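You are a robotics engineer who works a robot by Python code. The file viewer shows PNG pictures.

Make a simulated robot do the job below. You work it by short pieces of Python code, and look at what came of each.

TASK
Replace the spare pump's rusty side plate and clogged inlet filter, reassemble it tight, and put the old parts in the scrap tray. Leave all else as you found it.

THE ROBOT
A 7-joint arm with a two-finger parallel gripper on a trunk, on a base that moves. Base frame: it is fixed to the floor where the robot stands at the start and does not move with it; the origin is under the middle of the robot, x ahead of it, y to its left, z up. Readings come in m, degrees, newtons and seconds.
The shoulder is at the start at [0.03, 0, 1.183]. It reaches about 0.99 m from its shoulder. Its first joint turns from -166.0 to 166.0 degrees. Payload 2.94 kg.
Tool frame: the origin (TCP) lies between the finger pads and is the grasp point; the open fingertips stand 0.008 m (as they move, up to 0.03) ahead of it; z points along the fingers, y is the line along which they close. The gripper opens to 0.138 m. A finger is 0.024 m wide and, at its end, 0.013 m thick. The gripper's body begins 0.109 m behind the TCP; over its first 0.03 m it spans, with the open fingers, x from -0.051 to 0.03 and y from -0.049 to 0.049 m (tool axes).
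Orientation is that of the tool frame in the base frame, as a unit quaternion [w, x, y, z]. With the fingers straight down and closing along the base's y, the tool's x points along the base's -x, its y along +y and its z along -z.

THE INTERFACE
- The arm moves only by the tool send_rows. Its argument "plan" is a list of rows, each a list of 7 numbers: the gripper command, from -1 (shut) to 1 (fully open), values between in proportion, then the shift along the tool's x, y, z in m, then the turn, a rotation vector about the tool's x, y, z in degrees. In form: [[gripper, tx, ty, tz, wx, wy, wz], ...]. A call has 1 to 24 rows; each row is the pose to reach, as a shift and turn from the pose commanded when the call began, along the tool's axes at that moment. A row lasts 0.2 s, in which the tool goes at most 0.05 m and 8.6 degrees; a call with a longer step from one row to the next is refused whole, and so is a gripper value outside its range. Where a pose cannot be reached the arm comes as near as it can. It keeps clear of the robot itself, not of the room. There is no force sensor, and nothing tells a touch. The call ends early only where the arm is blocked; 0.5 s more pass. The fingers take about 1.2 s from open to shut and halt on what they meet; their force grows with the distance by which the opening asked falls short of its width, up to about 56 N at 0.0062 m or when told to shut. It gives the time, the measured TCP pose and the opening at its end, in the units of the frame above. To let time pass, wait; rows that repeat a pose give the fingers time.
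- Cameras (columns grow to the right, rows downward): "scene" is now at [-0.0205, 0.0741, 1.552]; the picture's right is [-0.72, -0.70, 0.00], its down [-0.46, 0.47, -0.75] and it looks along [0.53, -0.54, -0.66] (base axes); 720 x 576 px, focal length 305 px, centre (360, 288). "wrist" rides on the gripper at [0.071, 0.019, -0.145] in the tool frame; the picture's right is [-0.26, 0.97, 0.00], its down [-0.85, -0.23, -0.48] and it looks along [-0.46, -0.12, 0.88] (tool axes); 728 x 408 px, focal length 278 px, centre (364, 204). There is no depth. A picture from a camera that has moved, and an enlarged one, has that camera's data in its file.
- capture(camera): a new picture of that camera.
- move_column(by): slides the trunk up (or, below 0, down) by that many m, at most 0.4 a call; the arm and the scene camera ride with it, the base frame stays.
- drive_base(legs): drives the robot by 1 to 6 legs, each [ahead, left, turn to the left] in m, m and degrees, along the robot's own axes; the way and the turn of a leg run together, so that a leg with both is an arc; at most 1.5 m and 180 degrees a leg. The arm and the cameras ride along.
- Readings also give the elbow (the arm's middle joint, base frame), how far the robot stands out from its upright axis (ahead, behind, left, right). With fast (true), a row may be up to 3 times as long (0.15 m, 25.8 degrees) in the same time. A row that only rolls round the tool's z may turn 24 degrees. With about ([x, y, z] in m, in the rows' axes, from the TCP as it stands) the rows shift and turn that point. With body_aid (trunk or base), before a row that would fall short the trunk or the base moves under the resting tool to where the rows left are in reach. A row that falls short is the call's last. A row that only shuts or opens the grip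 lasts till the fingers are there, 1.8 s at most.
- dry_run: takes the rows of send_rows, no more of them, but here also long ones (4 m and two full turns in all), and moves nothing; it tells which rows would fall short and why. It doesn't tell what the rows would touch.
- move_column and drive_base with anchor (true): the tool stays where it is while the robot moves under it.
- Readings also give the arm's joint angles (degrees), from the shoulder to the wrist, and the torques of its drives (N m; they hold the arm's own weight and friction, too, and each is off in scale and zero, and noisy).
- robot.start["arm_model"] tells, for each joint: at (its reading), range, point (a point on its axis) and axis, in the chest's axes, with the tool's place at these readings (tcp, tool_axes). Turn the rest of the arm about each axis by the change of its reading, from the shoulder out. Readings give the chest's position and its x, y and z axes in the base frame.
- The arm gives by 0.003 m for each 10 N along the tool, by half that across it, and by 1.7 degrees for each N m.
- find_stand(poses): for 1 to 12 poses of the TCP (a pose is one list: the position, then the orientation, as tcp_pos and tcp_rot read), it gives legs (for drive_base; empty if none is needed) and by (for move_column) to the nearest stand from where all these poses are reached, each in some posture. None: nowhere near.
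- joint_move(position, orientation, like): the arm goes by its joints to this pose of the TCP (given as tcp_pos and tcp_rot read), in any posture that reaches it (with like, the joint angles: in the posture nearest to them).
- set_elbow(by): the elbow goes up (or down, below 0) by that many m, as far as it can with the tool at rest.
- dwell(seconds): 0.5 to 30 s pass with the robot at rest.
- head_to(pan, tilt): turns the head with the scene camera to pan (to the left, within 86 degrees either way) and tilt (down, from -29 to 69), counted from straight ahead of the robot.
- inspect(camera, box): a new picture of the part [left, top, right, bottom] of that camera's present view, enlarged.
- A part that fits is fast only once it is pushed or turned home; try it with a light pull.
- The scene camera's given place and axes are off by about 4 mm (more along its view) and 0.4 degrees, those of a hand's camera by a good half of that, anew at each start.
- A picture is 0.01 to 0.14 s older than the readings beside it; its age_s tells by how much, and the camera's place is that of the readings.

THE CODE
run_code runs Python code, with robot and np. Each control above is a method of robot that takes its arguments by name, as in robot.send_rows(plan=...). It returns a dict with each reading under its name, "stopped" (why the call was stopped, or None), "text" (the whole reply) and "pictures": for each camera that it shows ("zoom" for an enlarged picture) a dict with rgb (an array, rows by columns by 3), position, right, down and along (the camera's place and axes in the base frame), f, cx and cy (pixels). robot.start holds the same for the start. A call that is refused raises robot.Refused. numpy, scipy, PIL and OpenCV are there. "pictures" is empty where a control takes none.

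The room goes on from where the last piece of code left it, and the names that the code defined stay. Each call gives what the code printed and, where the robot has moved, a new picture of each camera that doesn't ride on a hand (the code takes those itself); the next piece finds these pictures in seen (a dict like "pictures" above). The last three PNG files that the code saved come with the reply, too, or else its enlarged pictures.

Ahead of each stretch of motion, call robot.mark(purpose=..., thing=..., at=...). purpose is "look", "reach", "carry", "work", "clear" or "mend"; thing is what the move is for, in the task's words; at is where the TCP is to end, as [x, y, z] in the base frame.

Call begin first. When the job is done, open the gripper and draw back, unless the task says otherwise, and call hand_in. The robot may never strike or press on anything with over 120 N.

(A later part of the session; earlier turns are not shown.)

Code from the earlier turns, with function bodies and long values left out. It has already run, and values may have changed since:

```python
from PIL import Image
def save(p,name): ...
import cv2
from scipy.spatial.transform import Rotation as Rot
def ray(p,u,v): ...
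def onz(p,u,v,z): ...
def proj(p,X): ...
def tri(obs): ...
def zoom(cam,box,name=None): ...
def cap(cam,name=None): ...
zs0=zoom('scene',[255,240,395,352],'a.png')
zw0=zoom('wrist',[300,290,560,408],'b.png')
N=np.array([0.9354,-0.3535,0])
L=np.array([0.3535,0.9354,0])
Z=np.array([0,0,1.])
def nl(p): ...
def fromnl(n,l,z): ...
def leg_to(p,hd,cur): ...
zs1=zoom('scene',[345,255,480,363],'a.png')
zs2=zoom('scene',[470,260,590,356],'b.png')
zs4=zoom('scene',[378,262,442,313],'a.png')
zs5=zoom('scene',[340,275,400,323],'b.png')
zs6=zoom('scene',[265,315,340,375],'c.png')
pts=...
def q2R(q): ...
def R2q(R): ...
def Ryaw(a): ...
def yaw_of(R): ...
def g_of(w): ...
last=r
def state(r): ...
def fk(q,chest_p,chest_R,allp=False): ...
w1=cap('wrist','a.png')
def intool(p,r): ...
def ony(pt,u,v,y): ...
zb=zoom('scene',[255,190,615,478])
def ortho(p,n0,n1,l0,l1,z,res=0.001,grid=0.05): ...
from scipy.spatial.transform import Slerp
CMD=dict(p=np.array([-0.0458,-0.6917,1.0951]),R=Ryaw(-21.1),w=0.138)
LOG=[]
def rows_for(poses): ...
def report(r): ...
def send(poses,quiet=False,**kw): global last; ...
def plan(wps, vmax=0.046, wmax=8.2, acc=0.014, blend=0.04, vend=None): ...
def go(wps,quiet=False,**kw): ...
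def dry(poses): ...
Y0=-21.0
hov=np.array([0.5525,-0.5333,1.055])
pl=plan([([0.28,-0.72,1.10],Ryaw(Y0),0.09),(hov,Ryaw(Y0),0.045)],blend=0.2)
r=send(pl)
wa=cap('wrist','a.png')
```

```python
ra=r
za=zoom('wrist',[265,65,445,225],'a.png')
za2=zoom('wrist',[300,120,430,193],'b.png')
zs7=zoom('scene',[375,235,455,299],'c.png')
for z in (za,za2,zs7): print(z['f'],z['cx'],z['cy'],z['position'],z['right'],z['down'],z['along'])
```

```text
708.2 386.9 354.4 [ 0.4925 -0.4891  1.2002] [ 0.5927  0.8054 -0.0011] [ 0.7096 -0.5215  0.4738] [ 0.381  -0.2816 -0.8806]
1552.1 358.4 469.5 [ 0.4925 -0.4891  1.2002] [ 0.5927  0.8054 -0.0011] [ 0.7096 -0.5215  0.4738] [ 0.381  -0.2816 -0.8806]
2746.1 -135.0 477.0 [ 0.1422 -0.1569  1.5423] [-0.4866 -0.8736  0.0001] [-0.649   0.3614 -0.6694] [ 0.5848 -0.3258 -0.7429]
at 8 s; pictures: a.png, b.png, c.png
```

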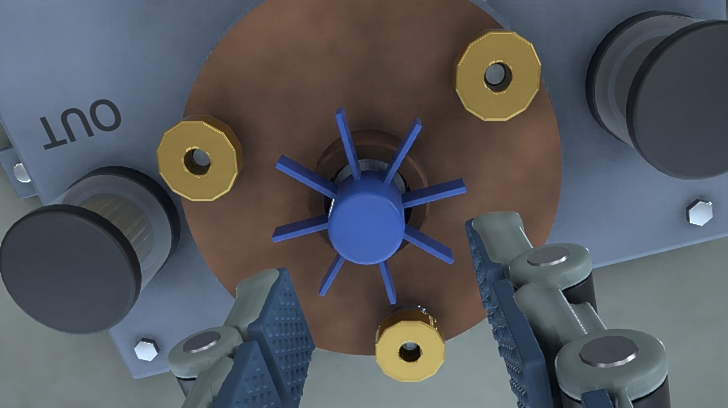

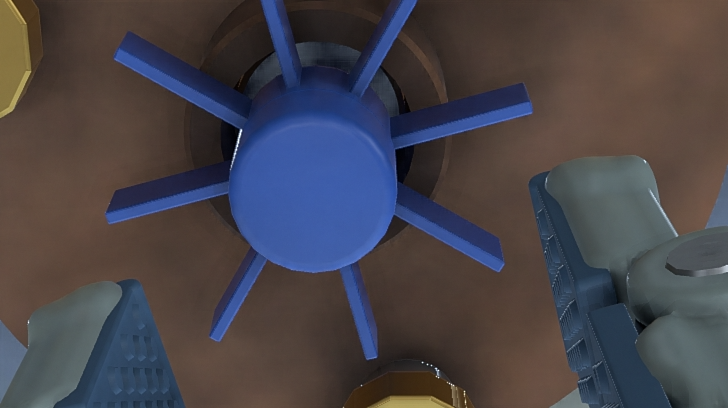

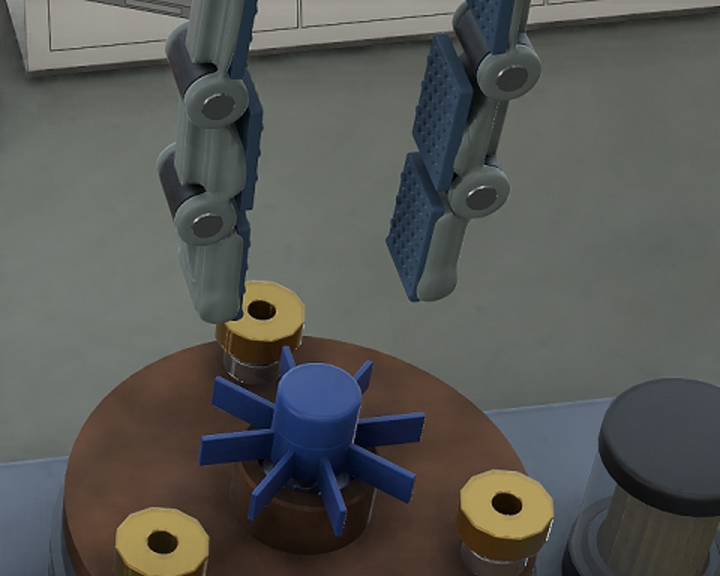

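```python
def tool(X,c=None):
    c=c or CMD; return c['R'].inv().apply(X-c['p'])
for n,o in dict(tipRn=[(zs7,414,301),(za,285,268)],tipRf=[(zs7,387,240),(za,315,347)],tipLn=[(zs7,241,320),(za,467,221)]).items():
    X,e=tri(o);print(n,X,tool(X),e)
for n,o in dict(nutL=[(zs4,168,375),(za,498,76)],nutR=[(zs4,600,326),(za,197,161)],nutB=[(zs4,293,85),(za,410,352)],fan=[(zs4,366,186),(za2,313,198)],
    bl1=[(zs4,217,244),(za2,532,112)],bl2=[(zs4,496,215),(za2,108,218)],bl3=[(zs4,484,292),(za2,118,55)],bowl=[(zs5,297,219),(wa,491,103)],
    boltFL=[(zs1,656,411),(wa,191,44)],h1=[(zs6,333,107),(wa,638,26)]).items():
    X,e=tri(o);print(n,X,nl(X),e)
t=intool(za,ra);print([ony(t,u,v,y) for u,v,y in [(285,268,-0.0229),(315,347,-0.0229),(467,221,0.0229)]])
print(fk(r['joint angles'],np.array(r['chest position']),np.array(r['chest axes']).T)[0])
```

```text
tipRn [ 0.5343 -0.5497  1.0214] [ 0.0111 -0.0219  0.0336] [array([13.1, -0.2]), array([13.1, -0.7])]
tipRf [ 0.5587 -0.5592  1.0194] [-0.015  -0.022   0.0356] [array([13.3,  0.7]), array([12.8, -0.1])]
tipLn [ 0.5535 -0.5051  1.0177] [0.0091 0.0267 0.0373] [array([7.8, 3.4]), array([8.3, 2.5])]
nutL [ 0.539  -0.4761  0.9565] [ 0.6725 -0.2548  0.9565] [array([10.4,  4.4]), array([7.5, 2. ])]
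nutR [ 0.5011 -0.5693  0.9617] [ 0.67   -0.3553  0.9617] [array([18. , -2.8]), array([12.2, -2. ])]
nutB [ 0.6087 -0.5599  0.9477] [ 0.7673 -0.3085  0.9477] [array([11.2,  4.2]), array([6.9, 1.9])]
fan [ 0.55   -0.5361  0.9779] [ 0.704  -0.307   0.9779] [array([14.2,  2.7]), array([21.7,  2.4])]
bl1 [ 0.5627 -0.5046  0.9624] [ 0.7048 -0.2731  0.9624] [array([10.5,  4.3]), array([16. ,  4.5])]
bl2 [ 0.5361 -0.5653  0.9672] [ 0.7013 -0.3393  0.9672] [array([17.5, -0.5]), array([25.3, -1.9])]
bl3 [ 0.5176 -0.5476  0.968 ] [ 0.6777 -0.3293  0.968 ] [array([16.7, -0. ]), array([25., -1.])]
bowl [ 0.5893 -0.4213  0.9445] [ 0.7002 -0.1858  0.9445] [array([4.4, 3.9]), array([1.3, 0.7])]
boltFL [ 0.3885 -0.6136  0.892 ] [ 0.5803 -0.4367  0.892 ] [array([ 9.1, -3.3]), array([ 4.8, -1.2])]
h1 [ 0.6386 -0.246   0.8594] [ 0.6843 -0.0044  0.8594] [array([-1.7, -1.9]), array([-0.7, -0.4])]
[array([ 0.0162, -0.0229,  0.0204]), array([-0.0076, -0.0229,  0.0217]), array([ 0.0231,  0.0229, -0.0004])]
[ 0.5528 -0.5328  1.0547]
at 8 s; pictures: none, as the robot has not moved
```

```python
t=intool(za,ra)
o,d1=ray(t,285,268);o,d2=ray(t,467,221)
for z in (0.02,0.025,0.03,0.035):
    print(z,o+d1*(z-o[2])/d1[2],o+d2*(z-o[2])/d2[2])
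zwa=[zoom('wrist',b) for b in ([0,30,240,165],[160,0,400,135],[360,0,600,135],[488,0,728,165])]
def mosaic(ps,name,cols=2):
    ims=[p['rgb'] if isinstance(p,dict) else p for p in ps]
    h=max(i.shape[0] for i in ims);w=max(i.shape[1] for i in ims);rows=(len(ims)+cols-1)//cols
    M=np.zeros((rows*h,cols*w,3),np.uint8)
    for k,i in enumerate(ims): M[k//cols*h:k//cols*h+i.shape[0],k%cols*w:k%cols*w+i.shape[1]]=i
    Image.fromarray(M).save(name)
save(zwa[0],'a.png');save(zwa[1],'b.png');save(zwa[3],'c.png')
```

```text
0.02 [ 0.0163 -0.0228  0.02  ] [0.0162 0.0235 0.02  ]
0.025 [ 0.0146 -0.0241  0.025 ] [0.0145 0.0237 0.025 ]
0.03 [ 0.0129 -0.0253  0.03  ] [0.0128 0.0238 0.03  ]
0.035 [ 0.0113 -0.0265  0.035 ] [0.0111 0.024  0.035 ]
at 8 s; pictures: a.png, b.png, c.png
```

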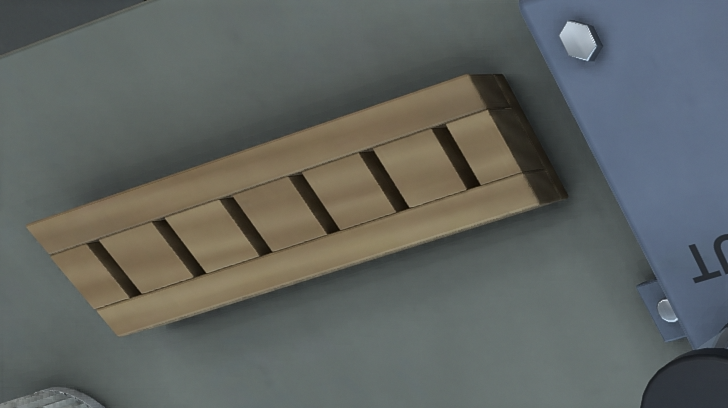

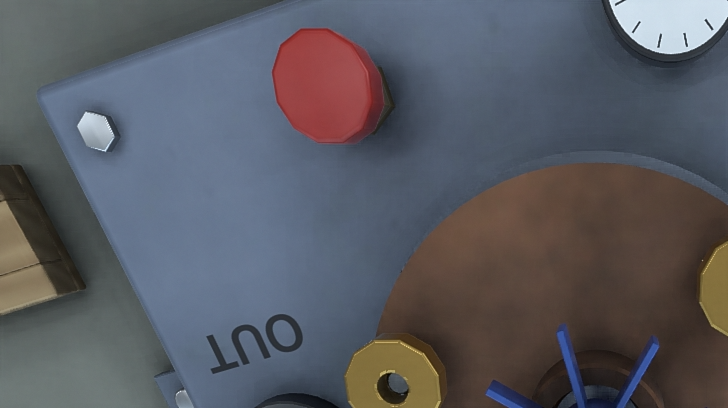

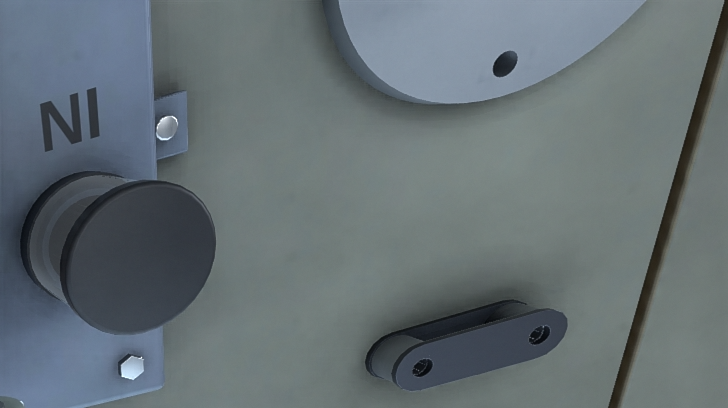

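```python
from scipy.optimize import least_squares
OBS=[]
def vkey(p): return tuple(np.round(np.r_[p['position'],p['along']],4))
def camkind(p): return 's' if p['position'][2]>1.45 else 'w'
def add(name,p,u,v,s=1.0): OBS.append((name,{k:p[k] for k in ('position','right','down','along','f','cx','cy')},u,v,s))
for k,o in pts.items():
    for p,u,v in o: add(k,p,u,v,1.0 if p['f']<2000 else 2.0)
for k,p,u,v in [('nutL',za,498,76),('nutR',za,197,161),('nutB',za,410,352),('fan',za2,313,198),('boltFR',zs1,656,411),('boltFR',zwa[1],95,131),('boltFR',zw0,71,201),
  ('boltT',zwa[3],167,128),('boltBL',zs0,341,181),('boltBL',zwa[3],131,368),('tabO',zs1,635,295),('tabO',zw0,33,245),('tabO',zwa[0],667,311),
  ('lk1',zs0,52,238),('lk1',zwa[3],540,334),('lk2',zs0,127,214),('lk2',zwa[3],422,367),('h1',zwa[3],505,64),('h2',zw0,587,221),
  ('r1',zs2,91,448),('r1',zwa[0],469,74),('r2',zs2,492,396),('r2',zwa[0],26,228),('r3',zs2,441,321),('r3',zwa[0],121,336),('r4',zs2,53,367),('r4',zwa[0],538,206),
  ('red',zs1,493,369),('red',zwa[1],322,87),('bowl',zwa[3],141,258),('lab1',zs0,573,341),('lab1',zw0,345,193),('lab1',zs1,280,504),('lab2',zs1,505,474),('lab2',zw0,188,182),
  ('tipRn',zs7,414,301),('tipRn',za,285,268),('tipRf',zs7,387,240),('tipRf',za,315,347),('tipLn',zs7,241,320),('tipLn',za,467,221)]:
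    add(k,p,u,v,3.0 if k[:3]=='tip' or k in('fan','bowl','red') else 1.2)
def corr(p,off,vo=None):
    M=np.array([p['right'],p['down'],p['along']]).T
    U,_,Vt=np.linalg.svd(M);M=U@Vt
    o=off if vo is None else off+vo
    pos=np.array(p['position'])+M@o[:3];M2=M@Rot.from_rotvec(o[3:6]).as_matrix()
    q=dict(p);q.update(position=pos,right=M2[:,0],down=M2[:,1],along=M2[:,2]);return q
OFF={'s':np.zeros(6),'w':np.zeros(6)};VO={};PT={}
SAMEZ=[['nutL','nutR','nutB'],['h1','h2','h3'],['boltFL','boltFR','boltBL'],['boltT','tabO'],['r1','r2','r3','r4'],['lk1','lk2'],['lab1','lab2']]
ca=dict(CMD)
def extra0(X):
    a,b,c=[tool(X[k],ca) for k in('tipRn','tipRf','tipLn')]
    return [(a[0]+b[0])/0.0015,(a[1]+c[1])/0.0015,(a[2]-b[2])/0.001,(a[2]-c[2])/0.0005,(a[0]-c[0])/0.0005,(a[1]-b[1])/0.0005]
EXTRA=[extra0]
def BA(verbose=True):
    names=sorted({o[0] for o in OBS});views=sorted({vkey(o[1]) for o in OBS})
    x0=np.r_[OFF['s'],OFF['w'],np.concatenate([VO.get(v,np.zeros(6)) for v in views]),np.concatenate([PT[n] if n in PT else tri([(o[1],o[2],o[3]) for o in OBS if o[0]==n])[0] for n in names])]
    nv=len(views);vi={v:i for i,v in enumerate(views)};ni={n:i for i,n in enumerate(names)}
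    vidx=np.array([vi[vkey(o[1])] for o in OBS]);nidx=np.array([ni[o[0]] for o in OBS])
    vcam=[next(o[1] for o in OBS if vkey(o[1])==v) for v in views]
    M0=[];
    for p in vcam:
        U,_,Vt=np.linalg.svd(np.array([p['right'],p['down'],p['along']]).T);M0.append(U@Vt)
    M0=np.array(M0);P0=np.array([p['position'] for p in vcam]);isw=np.array([camkind(p)=='w' for p in vcam])
    F=np.array([o[1]['f'] for o in OBS]);C=np.array([[o[1]['cx']-o[2],o[1]['cy']-o[3]] for o in OBS]);SG=np.array([o[4] for o in OBS])
    def rep(x):
        vo=x[12:12+6*nv].reshape(-1,6);X=x[12+6*nv:].reshape(-1,3)
        o=vo+np.where(isw[:,None],x[6:12],x[:6])
        pos=P0+np.einsum('nij,nj->ni',M0,o[:,:3]);M=M0@Rot.from_rotvec(o[:,3:]).as_matrix()
        d=np.einsum('nji,nj->ni',M[vidx],X[nidx]-pos[vidx])
        return F[:,None]*d[:,:2]/d[:,2:]+C,vo,X
    def res(x):
        e,vo,X=rep(x);Xd={n:X[ni[n]] for n in names}
        out=[(e/SG[:,None]).ravel(),x[:3]/[.003,.003,.005],x[3:6]/np.radians(.3),x[6:9]/[.002,.002,.003],x[9:12]/np.radians(.2),(vo[:,:3]/0.0006).ravel(),(vo[:,3:]/np.radians(0.08)).ravel()]
        for g in SAMEZ:
            g=[k for k in g if k in Xd];out.append([(Xd[k][2]-Xd[g[0]][2])/0.0003 for k in g[1:]])
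        for f in EXTRA: out.append(f(Xd))
        return np.concatenate(out)
    s=least_squares(res,x0,x_scale=0.001,loss='soft_l1',f_scale=2.0)
    e,vo,X=rep(s.x);OFF['s']=s.x[:6].copy();OFF['w']=s.x[6:12].copy()
    for v in views: VO[v]=vo[vi[v]].copy()
    for n in names: PT[n]=X[ni[n]].copy()
    sd=np.sqrt(np.diag(np.linalg.inv(s.jac.T@s.jac)))
    print('cost',s.cost,'n',len(s.fun))
    for k,sl in (('s',slice(0,6)),('w',slice(6,12))): print(k,np.round(OFF[k][:3]*1000,1),np.round(np.degrees(OFF[k][3:]),2),'sd',np.round(sd[sl][:3]*1000,1),np.round(np.degrees(sd[sl][3:]),2))
    if verbose:
        for n in names:
            if verbose is True or n in verbose: print(n,PT[n],'sd',np.round(sd[12+6*nv+3*ni[n]:][:3]*1000,1),'res',np.round(np.abs(e[nidx==ni[n]]).max(1),1))
    return s
def C_(p): return corr(p,OFF[camkind(p)],VO.get(vkey(p)))
s=BA()
print([tool(PT[k],ca) for k in('tipRn','tipRf','tipLn')])
```

```text
cost 11.654939025357304 n 190
s [ 1.7 -1.6 -4.7] [0.14 0.3  0.27] sd [2.2 2.4 3.1] [0.15 0.15 0.13]
w [ 0.4 -0.1  3.3] [-0.1  -0.1  -0.05] sd [1.  1.4 2.6] [0.13 0.11 0.12]
boltBL [ 0.6535 -0.434   0.8877] sd [1.5 1.2 2.8] res [0.4 0.2]
boltFL [ 0.4854 -0.3683  0.8878] sd [1.4 1.3 2.8] res [0.5 0.4]
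boltFR [ 0.3876 -0.6195  0.8878] sd [1.3 1.2 2.8] res [1.2 0.7 0.9]
boltT [ 0.5775 -0.3728  0.8631] sd [1.4 1.3 2.8] res [0.1 0.4 0.2]
bowl [ 0.5873 -0.426   0.9513] sd [1.5 1.2 2.9] res [1.  1.4 1.3]
fan [ 0.5467 -0.5373  0.9857] sd [1.2 1.1 2.9] res [0.6 0.8 1.7]
gauge [ 0.4667 -0.4526  0.9183] sd [2.  1.9 3.8] res [0.4 0.3]
h1 [ 0.6377 -0.2522  0.8631] sd [1.5 1.5 2.8] res [0.2 0.7 0.4]
h2 [ 0.5384 -0.2673  0.8631] sd [1.5 1.4 2.8] res [0.3 0.2 0.7]
h3 [ 0.5748 -0.174   0.8631] sd [1.6 1.6 2.8] res [0.1 0.1]
hub [ 0.5823 -0.2309  0.8842] sd [2.3 1.6 3.5] res [0. 0.]
lab1 [ 0.4397 -0.4363  0.8784] sd [1.4 1.3 2.9] res [0.4 0.2 0.3]
lab2 [ 0.4004 -0.5389  0.8784] sd [1.4 1.4 2.9] res [0.5 0.8]
lk1 [ 0.7582 -0.2705  0.8751] sd [1.9 1.5 2.9] res [0.2 0.1]
lk2 [ 0.7424 -0.3191  0.8752] sd [1.8 1.4 2.9] res [0.7 0.4]
nutB [ 0.5998 -0.5574  0.9633] sd [1.3 1.1 2.8] res [0.2 0.4 0.2]
nutL [ 0.537  -0.4793  0.9633] sd [1.2 1.1 2.8] res [0.2 0.3 0. ]
nutR [ 0.5008 -0.5726  0.9633] sd [1.1 1.1 2.8] res [0.2 1.  0.4]
r1 [ 0.366  -0.6648  0.8711] sd [1.3 1.3 3. ] res [0.4 0.4]
r2 [ 0.2981 -0.8418  0.8712] sd [1.5 1.9 3. ] res [0.5 0.4]
r3 [ 0.338  -0.8566  0.871 ] sd [1.5 1.9 3. ] res [1.7 1.4]
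r4 [ 0.4064 -0.6818  0.8712] sd [1.3 1.4 3. ] res [0.8 0.7]
red [ 0.4302 -0.5453  0.9229] sd [1.4 1.4 3.5] res [0.5 0.3]
tabO [ 0.4588 -0.6786  0.8631] sd [1.3 1.3 2.8] res [0.3 0.9 0.3]
tipLn [ 0.5497 -0.5064  1.0258] sd [0.9 0.8 3.3] res [0.4 0.5]
tipRf [ 0.5553 -0.5597  1.0257] sd [0.9 0.9 3.4] res [0.9 1.3]
tipRn [ 0.5325 -0.5511  1.0258] sd [0.9 0.8 3.3] res [1.1 0.2]
[array([ 0.0123, -0.0238,  0.0292]), array([-0.0121, -0.0237,  0.0293]), array([0.0123, 0.0241, 0.0292])]
at 8 s; pictures: none, as the robot has not moved
```

```python
for k,p,u,v in [('bl1',zs4,217,244),('bl1',za2,531,106),('bl2',zs4,496,215),('bl2',za2,107,217),('bl3',zs4,484,292),('bl3',za2,118,52),('bl1',zs0,514,88),('bl2',zs0,607,68),('bl3',zs0,609,91)]: add(k,p,u,v,2.5)
s=BA(['bl1','bl2','bl3','fan','tipRn'])
FAN=np.array([0.5462,-0.5368,1.0045])
robot.mark(purpose='reach',thing='fan',at=FAN.tolist())
r=go([(FAN+[0,0,0.025],Ryaw(Y0),0.042),(FAN,Ryaw(Y0),0.04)],blend=0.015,acc=0.008)
zb1=zoom('wrist',[265,110,445,270],'a.png');zs8=zoom('scene',[378,255,442,306],'b.png');wb=cap('wrist','c.png')
```

```text
cost 13.3240734191266 n 208
s [ 1.7 -1.5 -4.7] [0.15 0.3  0.27] sd [2.1 2.4 3.1] [0.15 0.15 0.13]
w [ 0.4 -0.1  3.2] [-0.1  -0.09 -0.06] sd [0.9 1.4 2.6] [0.13 0.11 0.12]
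bl1 [ 0.5578 -0.5059  0.9731] sd [1.2 1.1 3. ] res [1.3 0.7 2.3]
bl2 [ 0.5341 -0.5671  0.9722] sd [1.2 1.2 3. ] res [0.7 0.2 1.3]
bl3 [ 0.5162 -0.5497  0.9724] sd [1.2 1.1 3. ] res [1.3 0.9 2.2]
fan [ 0.5468 -0.5373  0.9857] sd [1.2 1.1 2.9] res [0.6 0.7 1.6]
tipRn [ 0.5325 -0.5511  1.0258] sd [0.9 0.8 3.3] res [1.1 0.2]
t 9.7 stop None cmd [ 0.5462 -0.5368  1.0045] yaw -21.0 err mm [-0.6 -0.9 -0.3] deg [ 0.   0.  -0.1] w 0.0403
   q [14.2, 29.0, 5.3, 102.5, -3.4, 48.6, -7.3] tau [1.31, -17.4, 0.98, -6.04, 0.14, -0.09, -0.01]
at 10 s; pictures: scene, a.png, b.png, c.png
```

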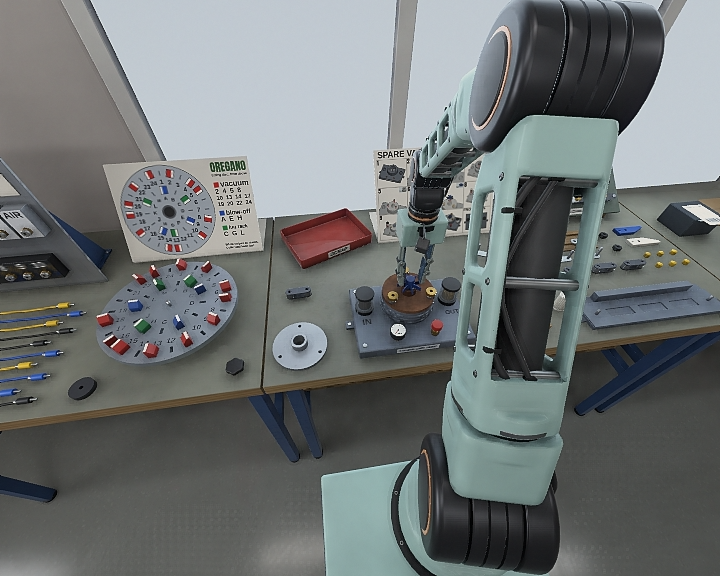

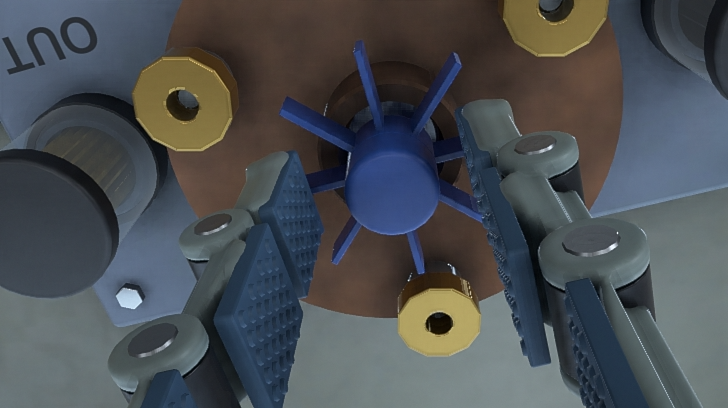

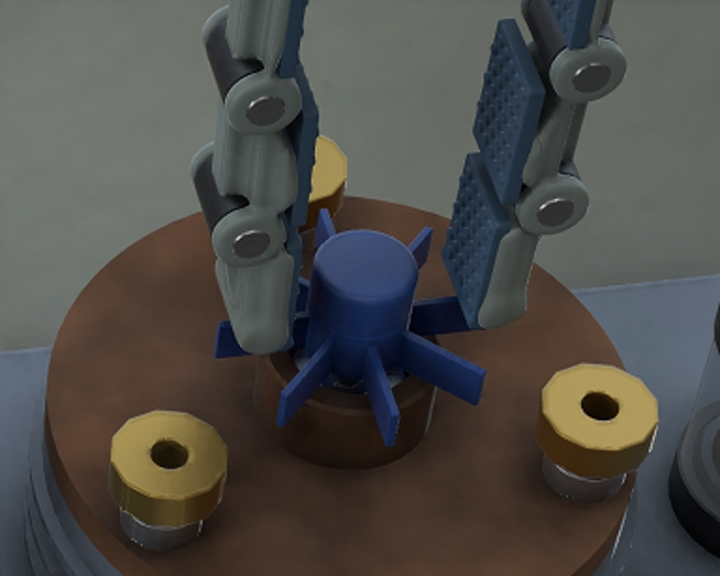

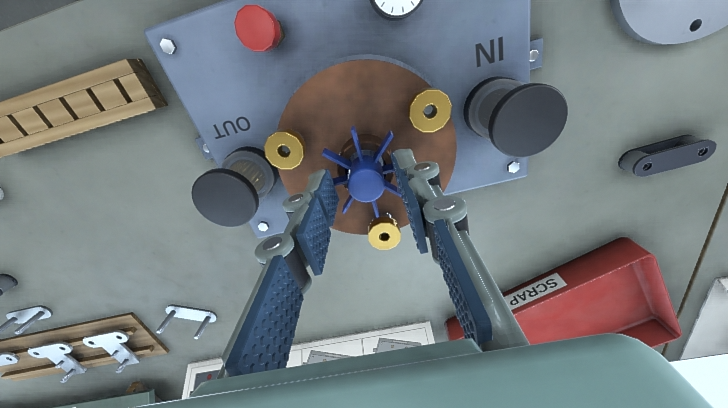

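```python
def incmd(p,c=None):
    c=c or CMD;M=c['R'].as_matrix().T;q=dict(p)
    q.update(position=M@(np.array(p['position'])-c['p']),right=M@p['right'],down=M@p['down'],along=M@p['along']);return q
for p,c in ((za,ca),(zb1,CMD)):
    t=incmd(p,c);print(t['position'],t['right'],t['down'],t['along'])
for k,p,u,v in [('fan',zb1,392,190),('nutR',zb1,182,104),('nutB',zb1,439,323),('nutL',wb,430.3,111.3),('boltFR',wb,166.7,46),('boltBL',wb,513.5,167.5),('h1',wb,695,26),('red',wb,256.5,29),('lk1',wb,700,152),('lk2',wb,645,167)]: add(k,p,u,v,1.2 if p is zb1 else 0.7)
s=BA(['fan','nutL','nutR','nutB'])
t=incmd(C_(zb1));print(t['position'])
print('fan in tool',tool(PT['fan']))
print([onz(t,u,v,0.0295) for u,v in [(294,151),(324,229),(459,107)]])
```

```text
[ 0.0719  0.0198 -0.1452] [-0.2647  0.9643  0.0011] [-0.8494 -0.2326 -0.4738] [-0.4566 -0.1264  0.8806]
[ 0.0731  0.0196 -0.1453] [-0.2654  0.9642  0.0002] [-0.8485 -0.2334 -0.4749] [-0.4578 -0.1262  0.88  ]
cost 22.54763397493896 n 234
s [ 1.7 -1.6 -4.7] [0.14 0.29 0.29] sd [2.1 2.4 3.1] [0.15 0.15 0.13]
w [0.  0.1 3.4] [-0.09 -0.03 -0.05] sd [0.9 1.4 2.6] [0.12 0.11 0.12]
fan [ 0.5461 -0.5364  0.9863] sd [1.2 1.1 2.9] res [0.5 1.5 4.9 1.7]
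nutB [ 0.6    -0.5572  0.9632] sd [1.2 1.1 2.8] res [0.3 0.9 0.5 0.5]
nutL [ 0.5371 -0.4791  0.9632] sd [1.2 1.1 2.8] res [0.2 0.6 0.3 0.3]
nutR [ 0.5008 -0.5725  0.9632] sd [1.1 1.1 2.8] res [0.4 0.7 0.4 0.2]
[ 0.0714  0.0186 -0.1424]
fan in tool [0.0002 0.0003 0.0182]
[array([ 0.013 , -0.0223,  0.0295]), array([-0.0107, -0.0217,  0.0295]), array([0.0132, 0.0214, 0.0295])]
at 10 s; pictures: none, as the robot has not moved
```

```python
def grip(w,quiet=False): return send([(CMD['p'],CMD['R'],w)],quiet)
robot.mark(purpose='work',thing='fan',at=(FAN+[0,0,0.045]).tolist())
r=grip(0)
zb2=zoom('wrist',[315,130,415,220]);cfan=dict(CMD)
r=go([(FAN+[0,0,0.045],Ryaw(Y0),0)],acc=0.005)
zb3=zoom('wrist',[315,130,415,220]);mosaic([zb2,zb3],'a.png',1);zs9=zoom('scene',[375,243,450,303],'b.png');wc=cap('wrist','c.png')
```

```text
t 10.7 stop None cmd [ 0.5462 -0.5368  1.0045] yaw -21.0 err mm [-0.7  1.2 -1.2] deg [ 0.1 -0.  -0.1] w 0.024
   q [14.3, 29.0, 5.4, 102.5, -3.3, 48.6, -7.4] tau [2.47, -16.94, -0.15, -6.6, -0.48, -0.05, 0.03]
t 12.2 stop None cmd [ 0.5462 -0.5368  1.0495] yaw -21.0 err mm [-0.4  0.4 -0.2] deg [ 0.   0.  -0.1] w 0.024
   q [14.3, 25.4, 5.5, 99.9, -2.9, 54.8, -7.7] tau [1.01, -16.4, 1.18, -7.02, 0.01, 0.06, 0.05]
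at 12 s; pictures: scene, a.png, b.png, c.png
```

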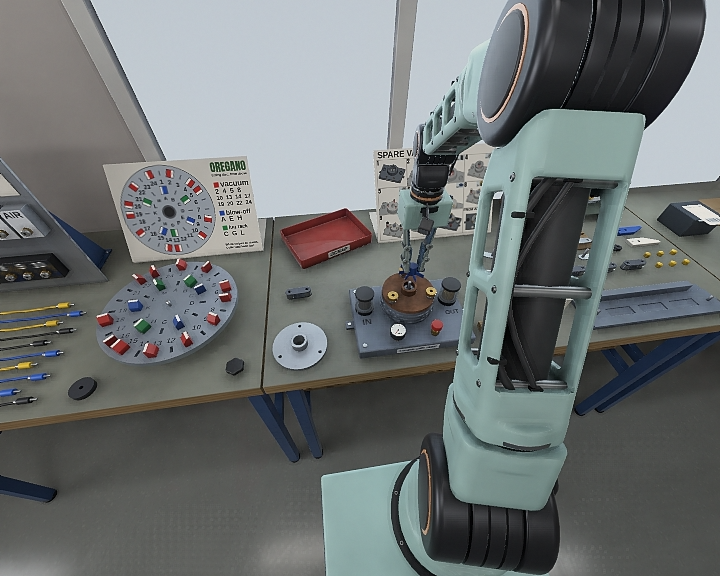

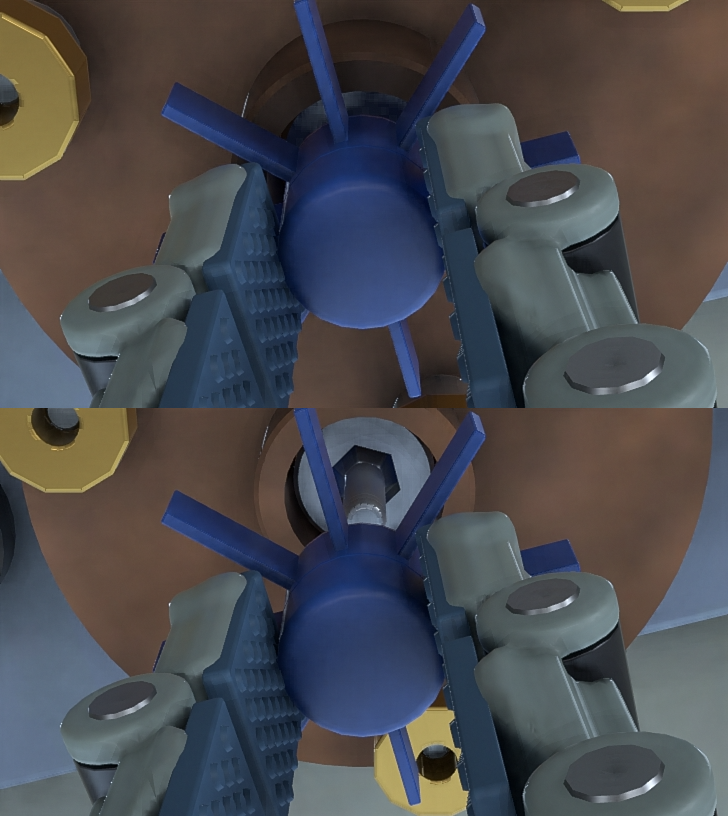

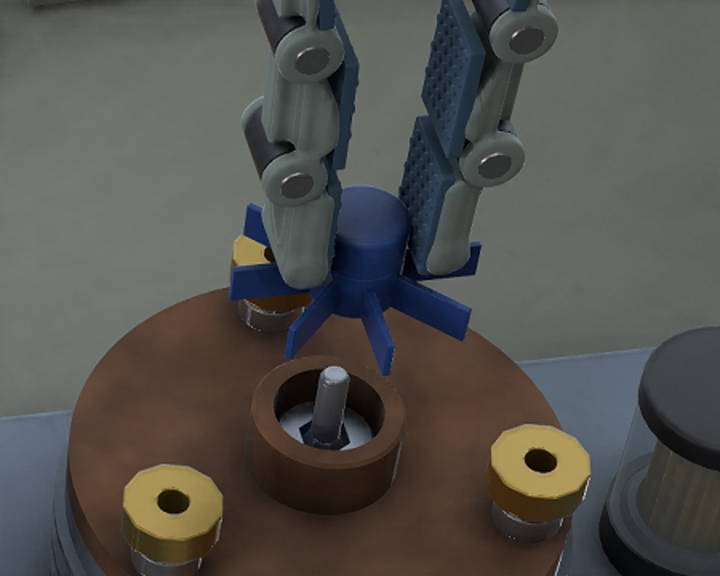

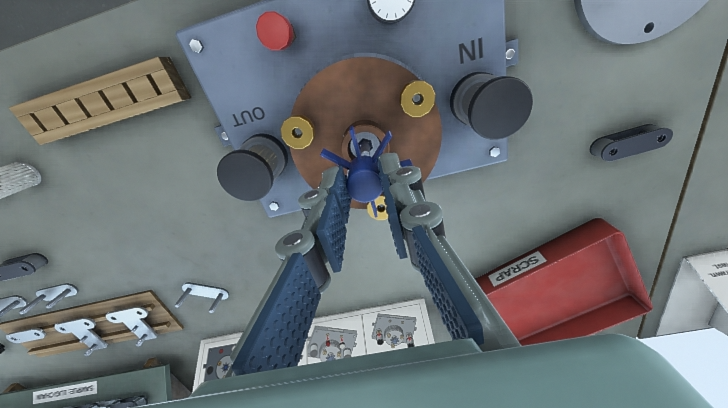

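```python
def zat(p,u,v,xy):
    o,d=ray(C_(p),u,v);t=((np.array(xy[:2])-o[:2])@d[:2])/(d[:2]@d[:2]);return o+d*t
def toward(p,xy,rad):
    d=np.array(p['position'][:2])-np.array(xy[:2]);return np.array(xy[:2])+rad*d/np.linalg.norm(d)
for k,p,u,v in [('pb',zs0,431,413),('pb',zw0,467,175),('pb',zs1,80,551),('rb',zs2,80,469),('rb',zwa[0],503,75)]: add(k,p,u,v,2)
s=BA(['pb','rb','h1','fan'])
c=FAN[:2]
print('fan bottom',zat(zs9,358,317,toward(zs9,c,0.012)),'fan top back',zat(zs9,364,186,toward(zs9,c,-0.011)))
print('shaft top',zat(zs9,335,375,c))
print('hub top front',zat(zs9,325,467,toward(zs9,c,0.021)),'hub bottom front',zat(zs9,322,514,toward(zs9,c,0.021)))
print('new plate: top front',zat(zs6,300,520,toward(zs6,PT['hub'],0.07)),'bottom',zat(zs6,300,538,toward(zs6,PT['hub'],0.07)))
for k,(uv1,uv2) in dict(nutL=((166,447),(160,472)),nutR=((596,397),(585,421))).items():
    print(k,'nut bottom',zat(zs4,*uv1,toward(zs4,PT[k],0.013)),'spacer bottom',zat(zs4,*uv2,toward(zs4,PT[k],0.0095)))
```

```text
cost 22.970495847929385 n 244
s [ 1.7 -1.5 -4.9] [0.14 0.29 0.29] sd [2.1 2.4 3.1] [0.15 0.15 0.13]
w [0.  0.1 3.4] [-0.08 -0.03 -0.05] sd [0.9 1.4 2.6] [0.12 0.11 0.12]
fan [ 0.5461 -0.5364  0.9862] sd [1.2 1.1 2.9] res [0.5 1.5 4.8 1.7]
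h1 [ 0.6379 -0.2518  0.8631] sd [1.5 1.4 2.8] res [0.3 1.1 0.7 0.6]
pb [ 0.4751 -0.3481  0.8557] sd [1.9 1.5 3.4] res [0.3 0.8 0.6]
rb [ 0.3663 -0.6645  0.8535] sd [1.4 1.6 3.2] res [0.9 0.7]
fan bottom [ 0.5355 -0.5307  1.0074] fan top back [ 0.5553 -0.5432  1.0316]
shaft top [ 0.5464 -0.5365  0.9724]
hub top front [ 0.53   -0.5234  0.9586] hub bottom front [ 0.529  -0.5245  0.9396]
new plate: top front [ 0.5158 -0.1958  0.8755] bottom [ 0.5158 -0.1944  0.8672]
nutL nut bottom [ 0.5261 -0.472   0.9534] spacer bottom [ 0.5292 -0.4738  0.9401]
nutR nut bottom [ 0.4898 -0.5648  0.954 ] spacer bottom [ 0.4928 -0.5668  0.9413]
at 12 s; pictures: none, as the robot has not moved
```

```python
FANP=fromnl(0.72,-0.635,0.8975)
robot.mark(purpose='carry',thing='fan',at=FANP.tolist())
r=go([(FANP+[0,0,0.135],Ryaw(Y0),0),(FANP,Ryaw(Y0),0)],blend=0.1,vend=0.006)
zb4=zoom('wrist',[315,130,415,220]);mosaic([zb3,zb4],'a.png',1);wd=cap('wrist','c.png')
```

```text
t 15.7 stop None cmd [ 0.449  -0.8485  0.8975] yaw -21.0 err mm [ 0.7 -0.3 -0.8] deg [ 0.   0.  -0.1] w 0.024
   q [40.4, 62.0, 2.7, 59.4, -2.8, 58.6, -37.7] tau [1.03, -24.2, 1.37, -7.51, 0.05, 0.11, -0.02]
at 16 s; pictures: scene, a.png, c.png
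```

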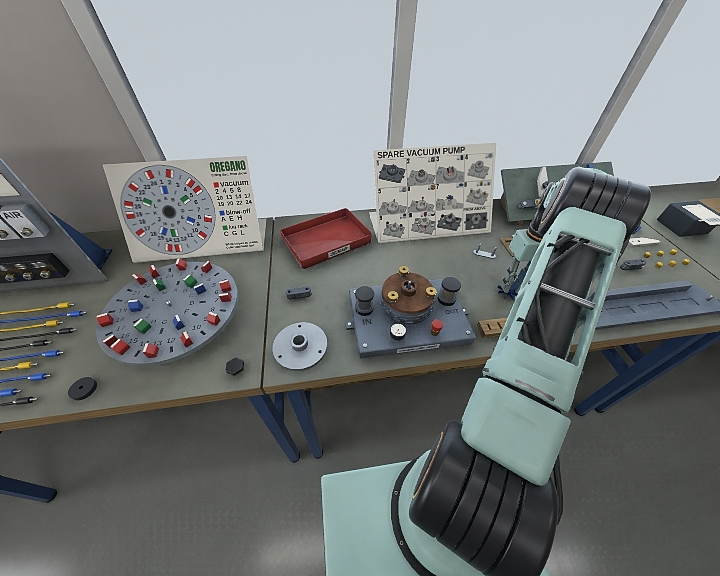

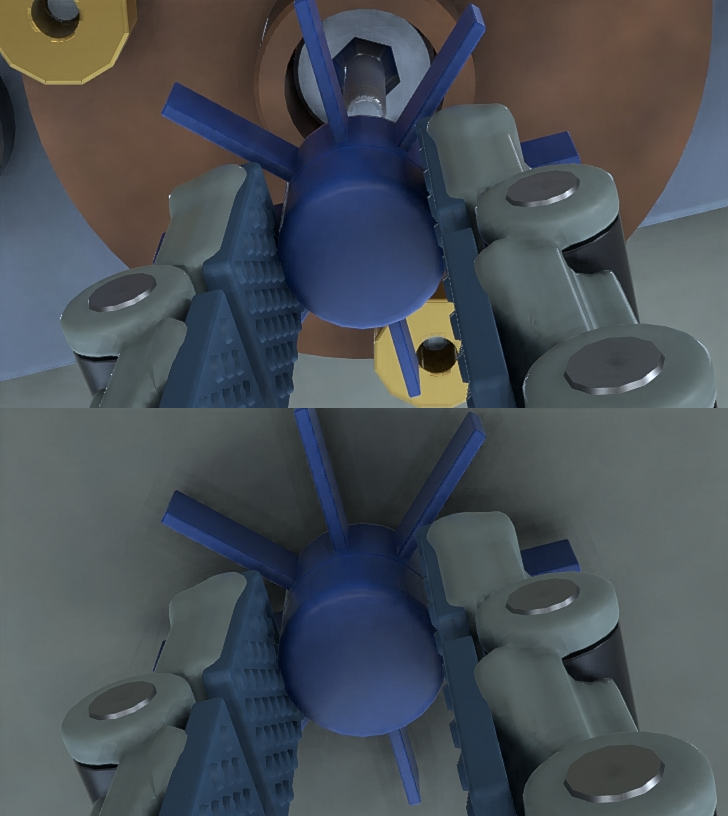

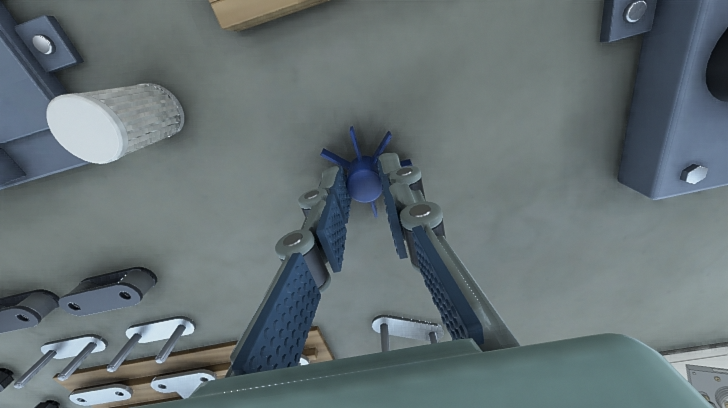

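```python
zd1=zoom('wrist',[528,0,728,200],'a.png');zd2=zoom('wrist',[10,0,330,180],'b.png');cd=dict(CMD)
robot.mark(purpose='clear',thing='fan',at=(FANP+[0,0,0.12]).tolist())
r=grip(0.04)
zb5=zoom('wrist',[315,130,415,220]);mosaic([zb4,zb5],'c.png',1)
```

```text
t 16.4 stop None cmd [ 0.449  -0.8485  0.8975] yaw -21.0 err mm [ 0.7 -0.4 -0.8] deg [ 0.   0.  -0.1] w 0.0405
   q [40.4, 62.0, 2.7, 59.4, -2.8, 58.6, -37.7] tau [0.72, -24.08, 1.26, -7.52, 0.06, 0.03, 0.01]
at 16 s; pictures: scene, a.png, b.png, c.png
```

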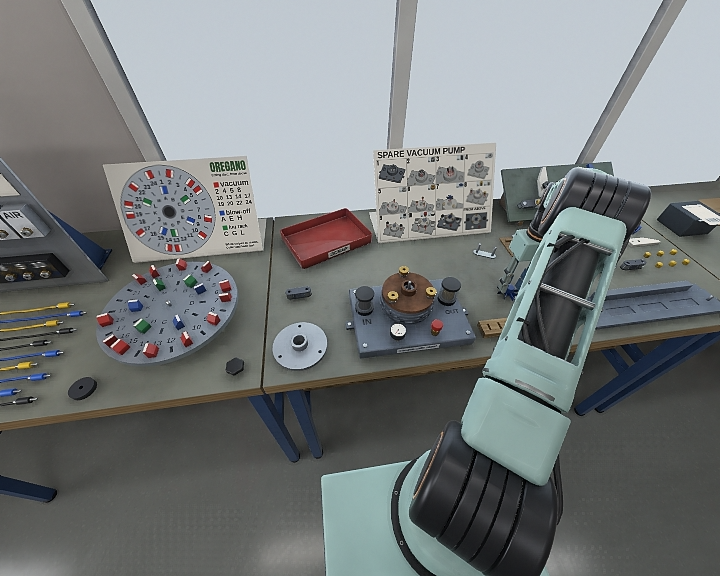

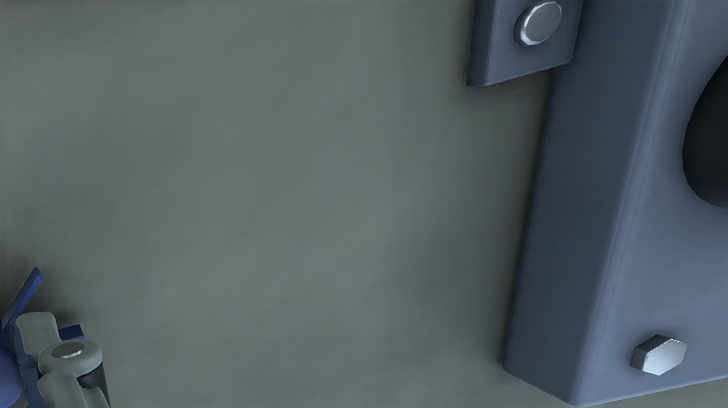

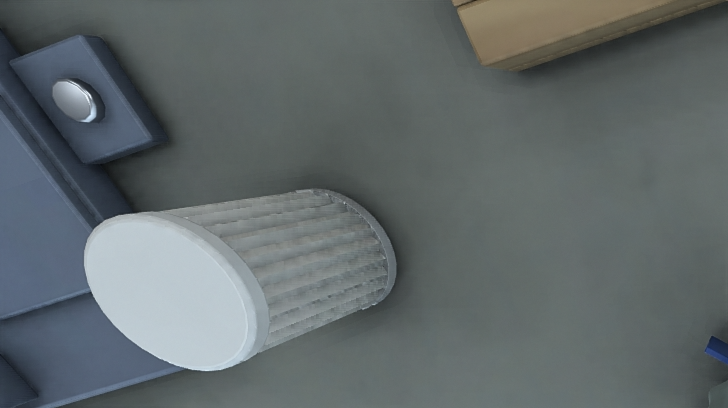

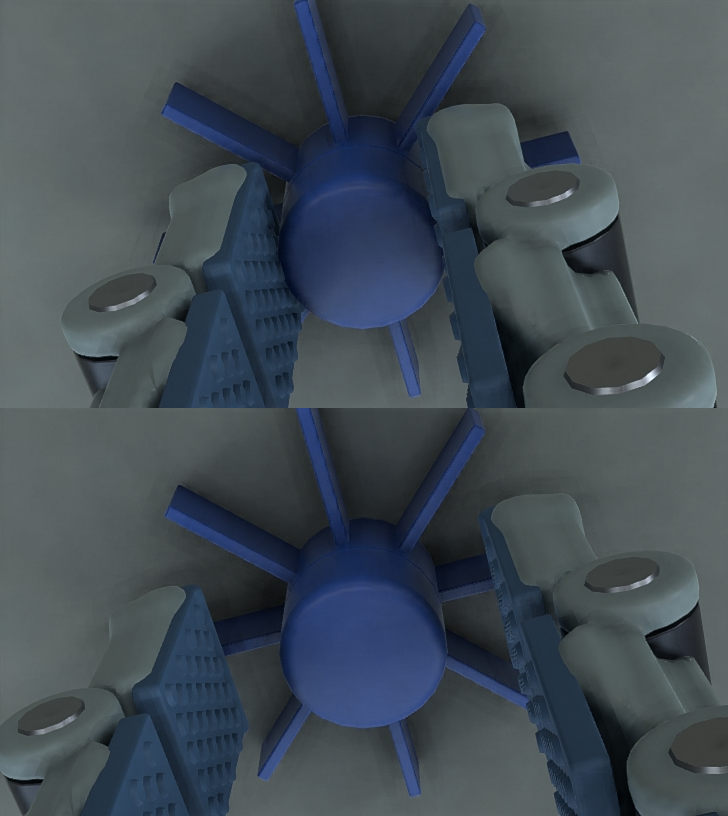

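```python
for k,p,u,v,sg in [('tabO',zd1,542,22,1.5),('boltBR',zd1,665,356,1.5),('boltBR',za,146,350,1.2),('boltBR',zb1,130,297,1.2),('r3',zd2,481,65,2),('filt',zd2,166,293,3),('filt',zs2,582,211,2),('tabX',zd2,72,100,2),('tabX',zs2,663,344,1.5),('tabX',w1,356.5,325,1)]: add(k,p,u,v,sg)
SAMEZ[2].append('boltBR')
s=BA(['nutL','nutR','nutB','fan','filt','h1','boltBR','tabO','tipRn'])
SH=np.array([0.126,-0.284])
def armdir(p): return np.degrees(np.arctan2(p[1]-SH[1],p[0]-SH[0]))
def yaw_for(p,j7): return armdir(p)+2-j7
CMD['yaw']=Y0
def plan_y(wps,wmax=8.2,**kw):
    # wps: (p,yaw,w) with unwrapped yaw; inserts nothing, but keeps each leg under 180 deg by splitting
    out=[];p0,y0,w0_=CMD['p'],CMD['yaw'],CMD['w']
    for p,y,w in wps:
        assert abs(y-y0)<179,(y,y0)
        out.append((p,Ryaw(y),w));y0=y
    return plan(out,wmax=wmax,**kw)
def goy(wps,quiet=False,fast=False,**kw):
    pl=plan_y(wps,**kw);r=send(pl,quiet,**({'fast':True} if fast else {}));CMD['yaw']=wps[-1][1];return r
NR=np.r_[PT['nutR'][:2],0.982];ya=yaw_for(NR,163);print(NR,ya)
wps=[(FANP+[0,0,0.145],Y0-50,0.04),(NR+[0,0,0.06],ya+8,0.04),(NR,ya,0.04)]
pl=plan_y(wps,wmax=16,blend=0.05,vend=0.007);print(len(pl));dry(pl)
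for p,R,w in pl: print(nl(p),round(yaw_of(R),1))
```

```text
cost 26.786548670977023 n 277
s [ 0.3 -1.2 -5.9] [0.18 0.39 0.2 ] sd [1.8 2.3 2.8] [0.15 0.13 0.11]
w [-0.1 -0.4  2.7] [-0.19 -0.03 -0.17] sd [0.9 1.4 2.5] [0.11 0.09 0.1 ]
boltBR [ 0.5563 -0.6846  0.8883] sd [1.2 1.2 2.6] res [0.2 0.5 0.3]
fan [ 0.546  -0.5365  0.9871] sd [1.2 1.1 2.8] res [0.5 1.6 5.1 1.8]
filt [ 0.3375 -0.932   0.9078] sd [1.4 2.2 3.2] res [0.2 0.2]
h1 [ 0.6374 -0.2519  0.8634] sd [1.4 1.3 2.7] res [0.3 0.8 0.5 0.6]
nutB [ 0.6    -0.5573  0.9639] sd [1.2 1.1 2.7] res [0.1 0.8 0.3 0.5]
nutL [ 0.5369 -0.4791  0.9639] sd [1.1 1.  2.6] res [0.2 0.6 0.4 0.2]
nutR [ 0.5007 -0.5727  0.9639] sd [1.1 1.1 2.6] res [0.3 0.8 0.4 0.2]
tabO [ 0.459  -0.6789  0.8637] sd [1.2 1.1 2.6] res [0.8 1.1 0.4 0.4]
tipRn [ 0.5324 -0.5511  1.0261] sd [0.9 0.8 3.2] res [1.  0.2]
[ 0.5007 -0.5727  0.982 ] -198.61014522094894
17
every row is in reach
[ 0.72   -0.635   0.9044] -23.4
[ 0.72   -0.635   0.9249] -30.5
[ 0.72   -0.635   0.9591] -42.2
[ 0.7198 -0.6343  1.0032] -57.7
[ 0.7172 -0.6197  1.0327] -73.4
[ 0.7124 -0.5926  1.0422] -89.2
[ 0.706  -0.5564  1.0424] -105.0
[ 0.6995 -0.52    1.0423] -120.8
[ 0.693  -0.4835  1.0422] -136.6
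[ 0.6866 -0.4471  1.0422] -152.3
[ 0.6803 -0.4118  1.0421] -167.6
[ 0.6755 -0.3851  1.0399] 179.3
[ 0.6727 -0.3692  1.0333] 169.1
[ 0.6709 -0.3587  1.0129] 165.5
[ 0.6709 -0.3587  0.9958] 163.2
[ 0.6709 -0.3587  0.9855] 161.9
[ 0.6709 -0.3587  0.982 ] 161.4
at 16 s; pictures: scene
```

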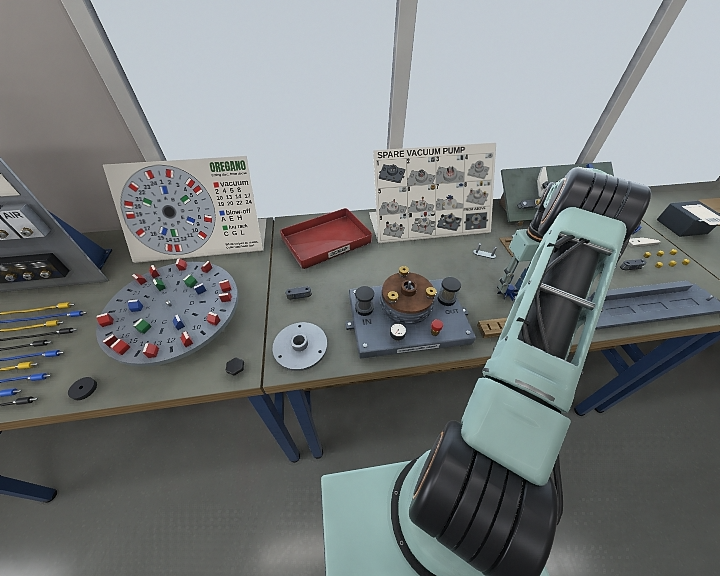

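```python
robot.mark(purpose='reach',thing='right thumb nut',at=NR.tolist())
try:
    r=goy(wps,wmax=16,blend=0.05,vend=0.007)
except robot.Refused as e:
    print('refused',e)
    r=goy(wps,blend=0.05,vend=0.007)
NB=[315,130,415,220]
zn1=zoom('wrist',NB,'a.png');zs10=zoom('scene',[395,262,459,313],'b.png');we=cap('wrist','c.png');ce=dict(CMD)
```

```text
refused row 3 steps farther than a row can; nothing moved
t 22.5 stop None cmd [ 0.5007 -0.5727  0.982 ] yaw 161.4 err mm [-0.  -0.5  0. ] deg [ 0.1  0.1 -0.1] w 0.0405
   q [-9.8, 33.4, -33.6, 106.6, 24.4, 47.5, 141.4] tau [0.97, -16.0, -2.35, -5.7, 0.07, 0.11, 0.07]
at 23 s; pictures: scene, a.png, b.png, c.png
```

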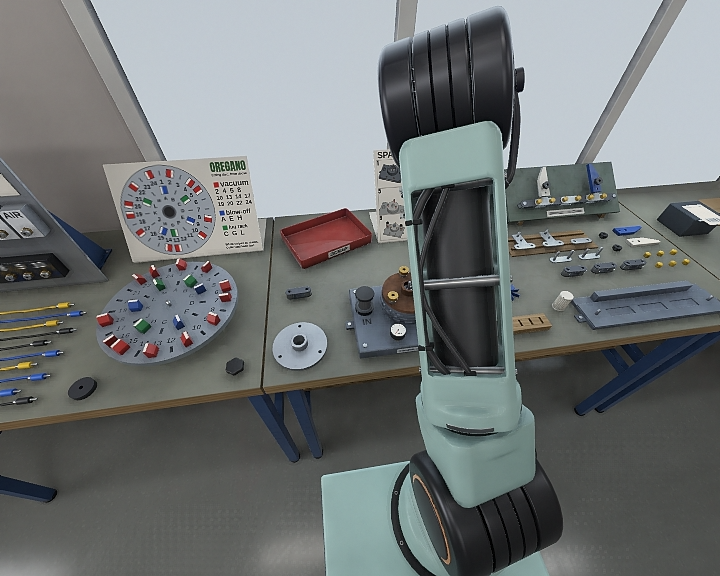

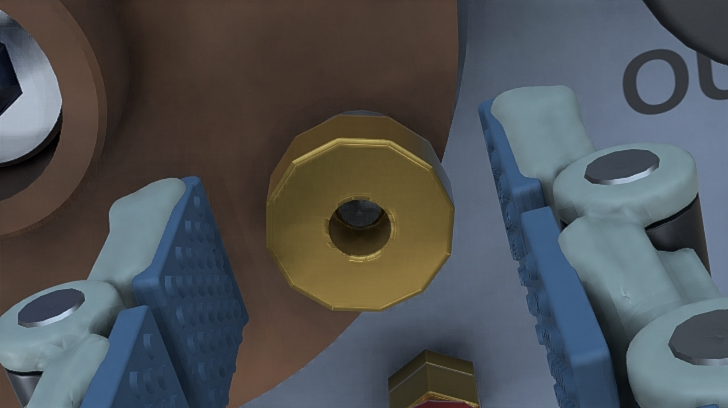

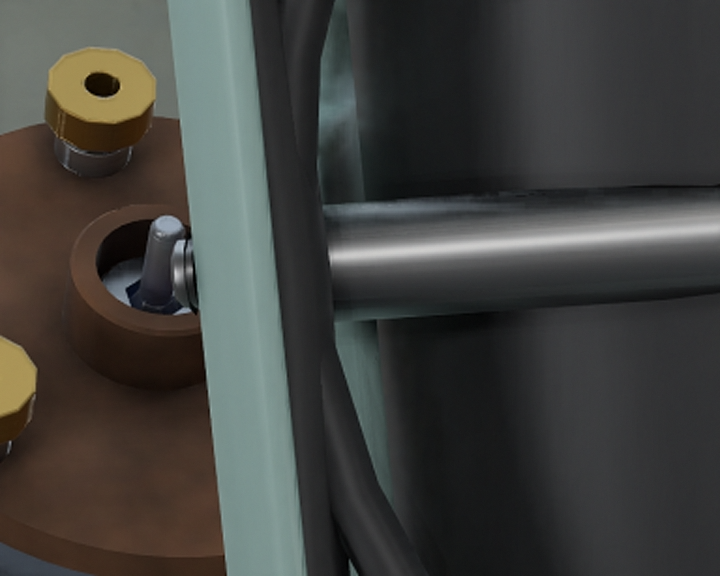

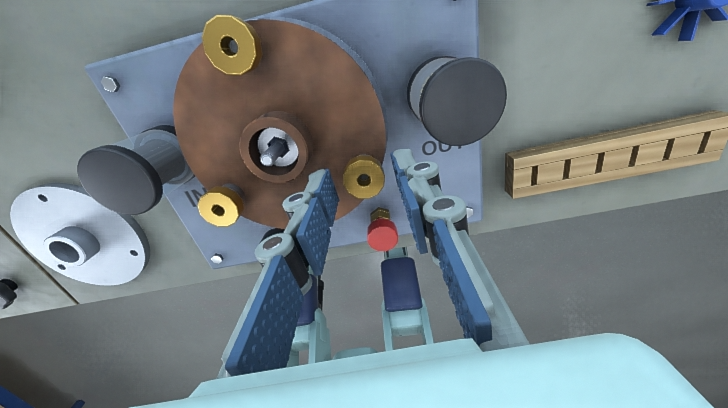

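```python
ze1=zoom('wrist',[80,5,340,151],'a.png');ze2=zoom('wrist',[0,140,280,297],'b.png');ze3=zoom('wrist',[340,100,620,257],'c.png')
```

```text
at 23 s; pictures: a.png, b.png, c.png
```

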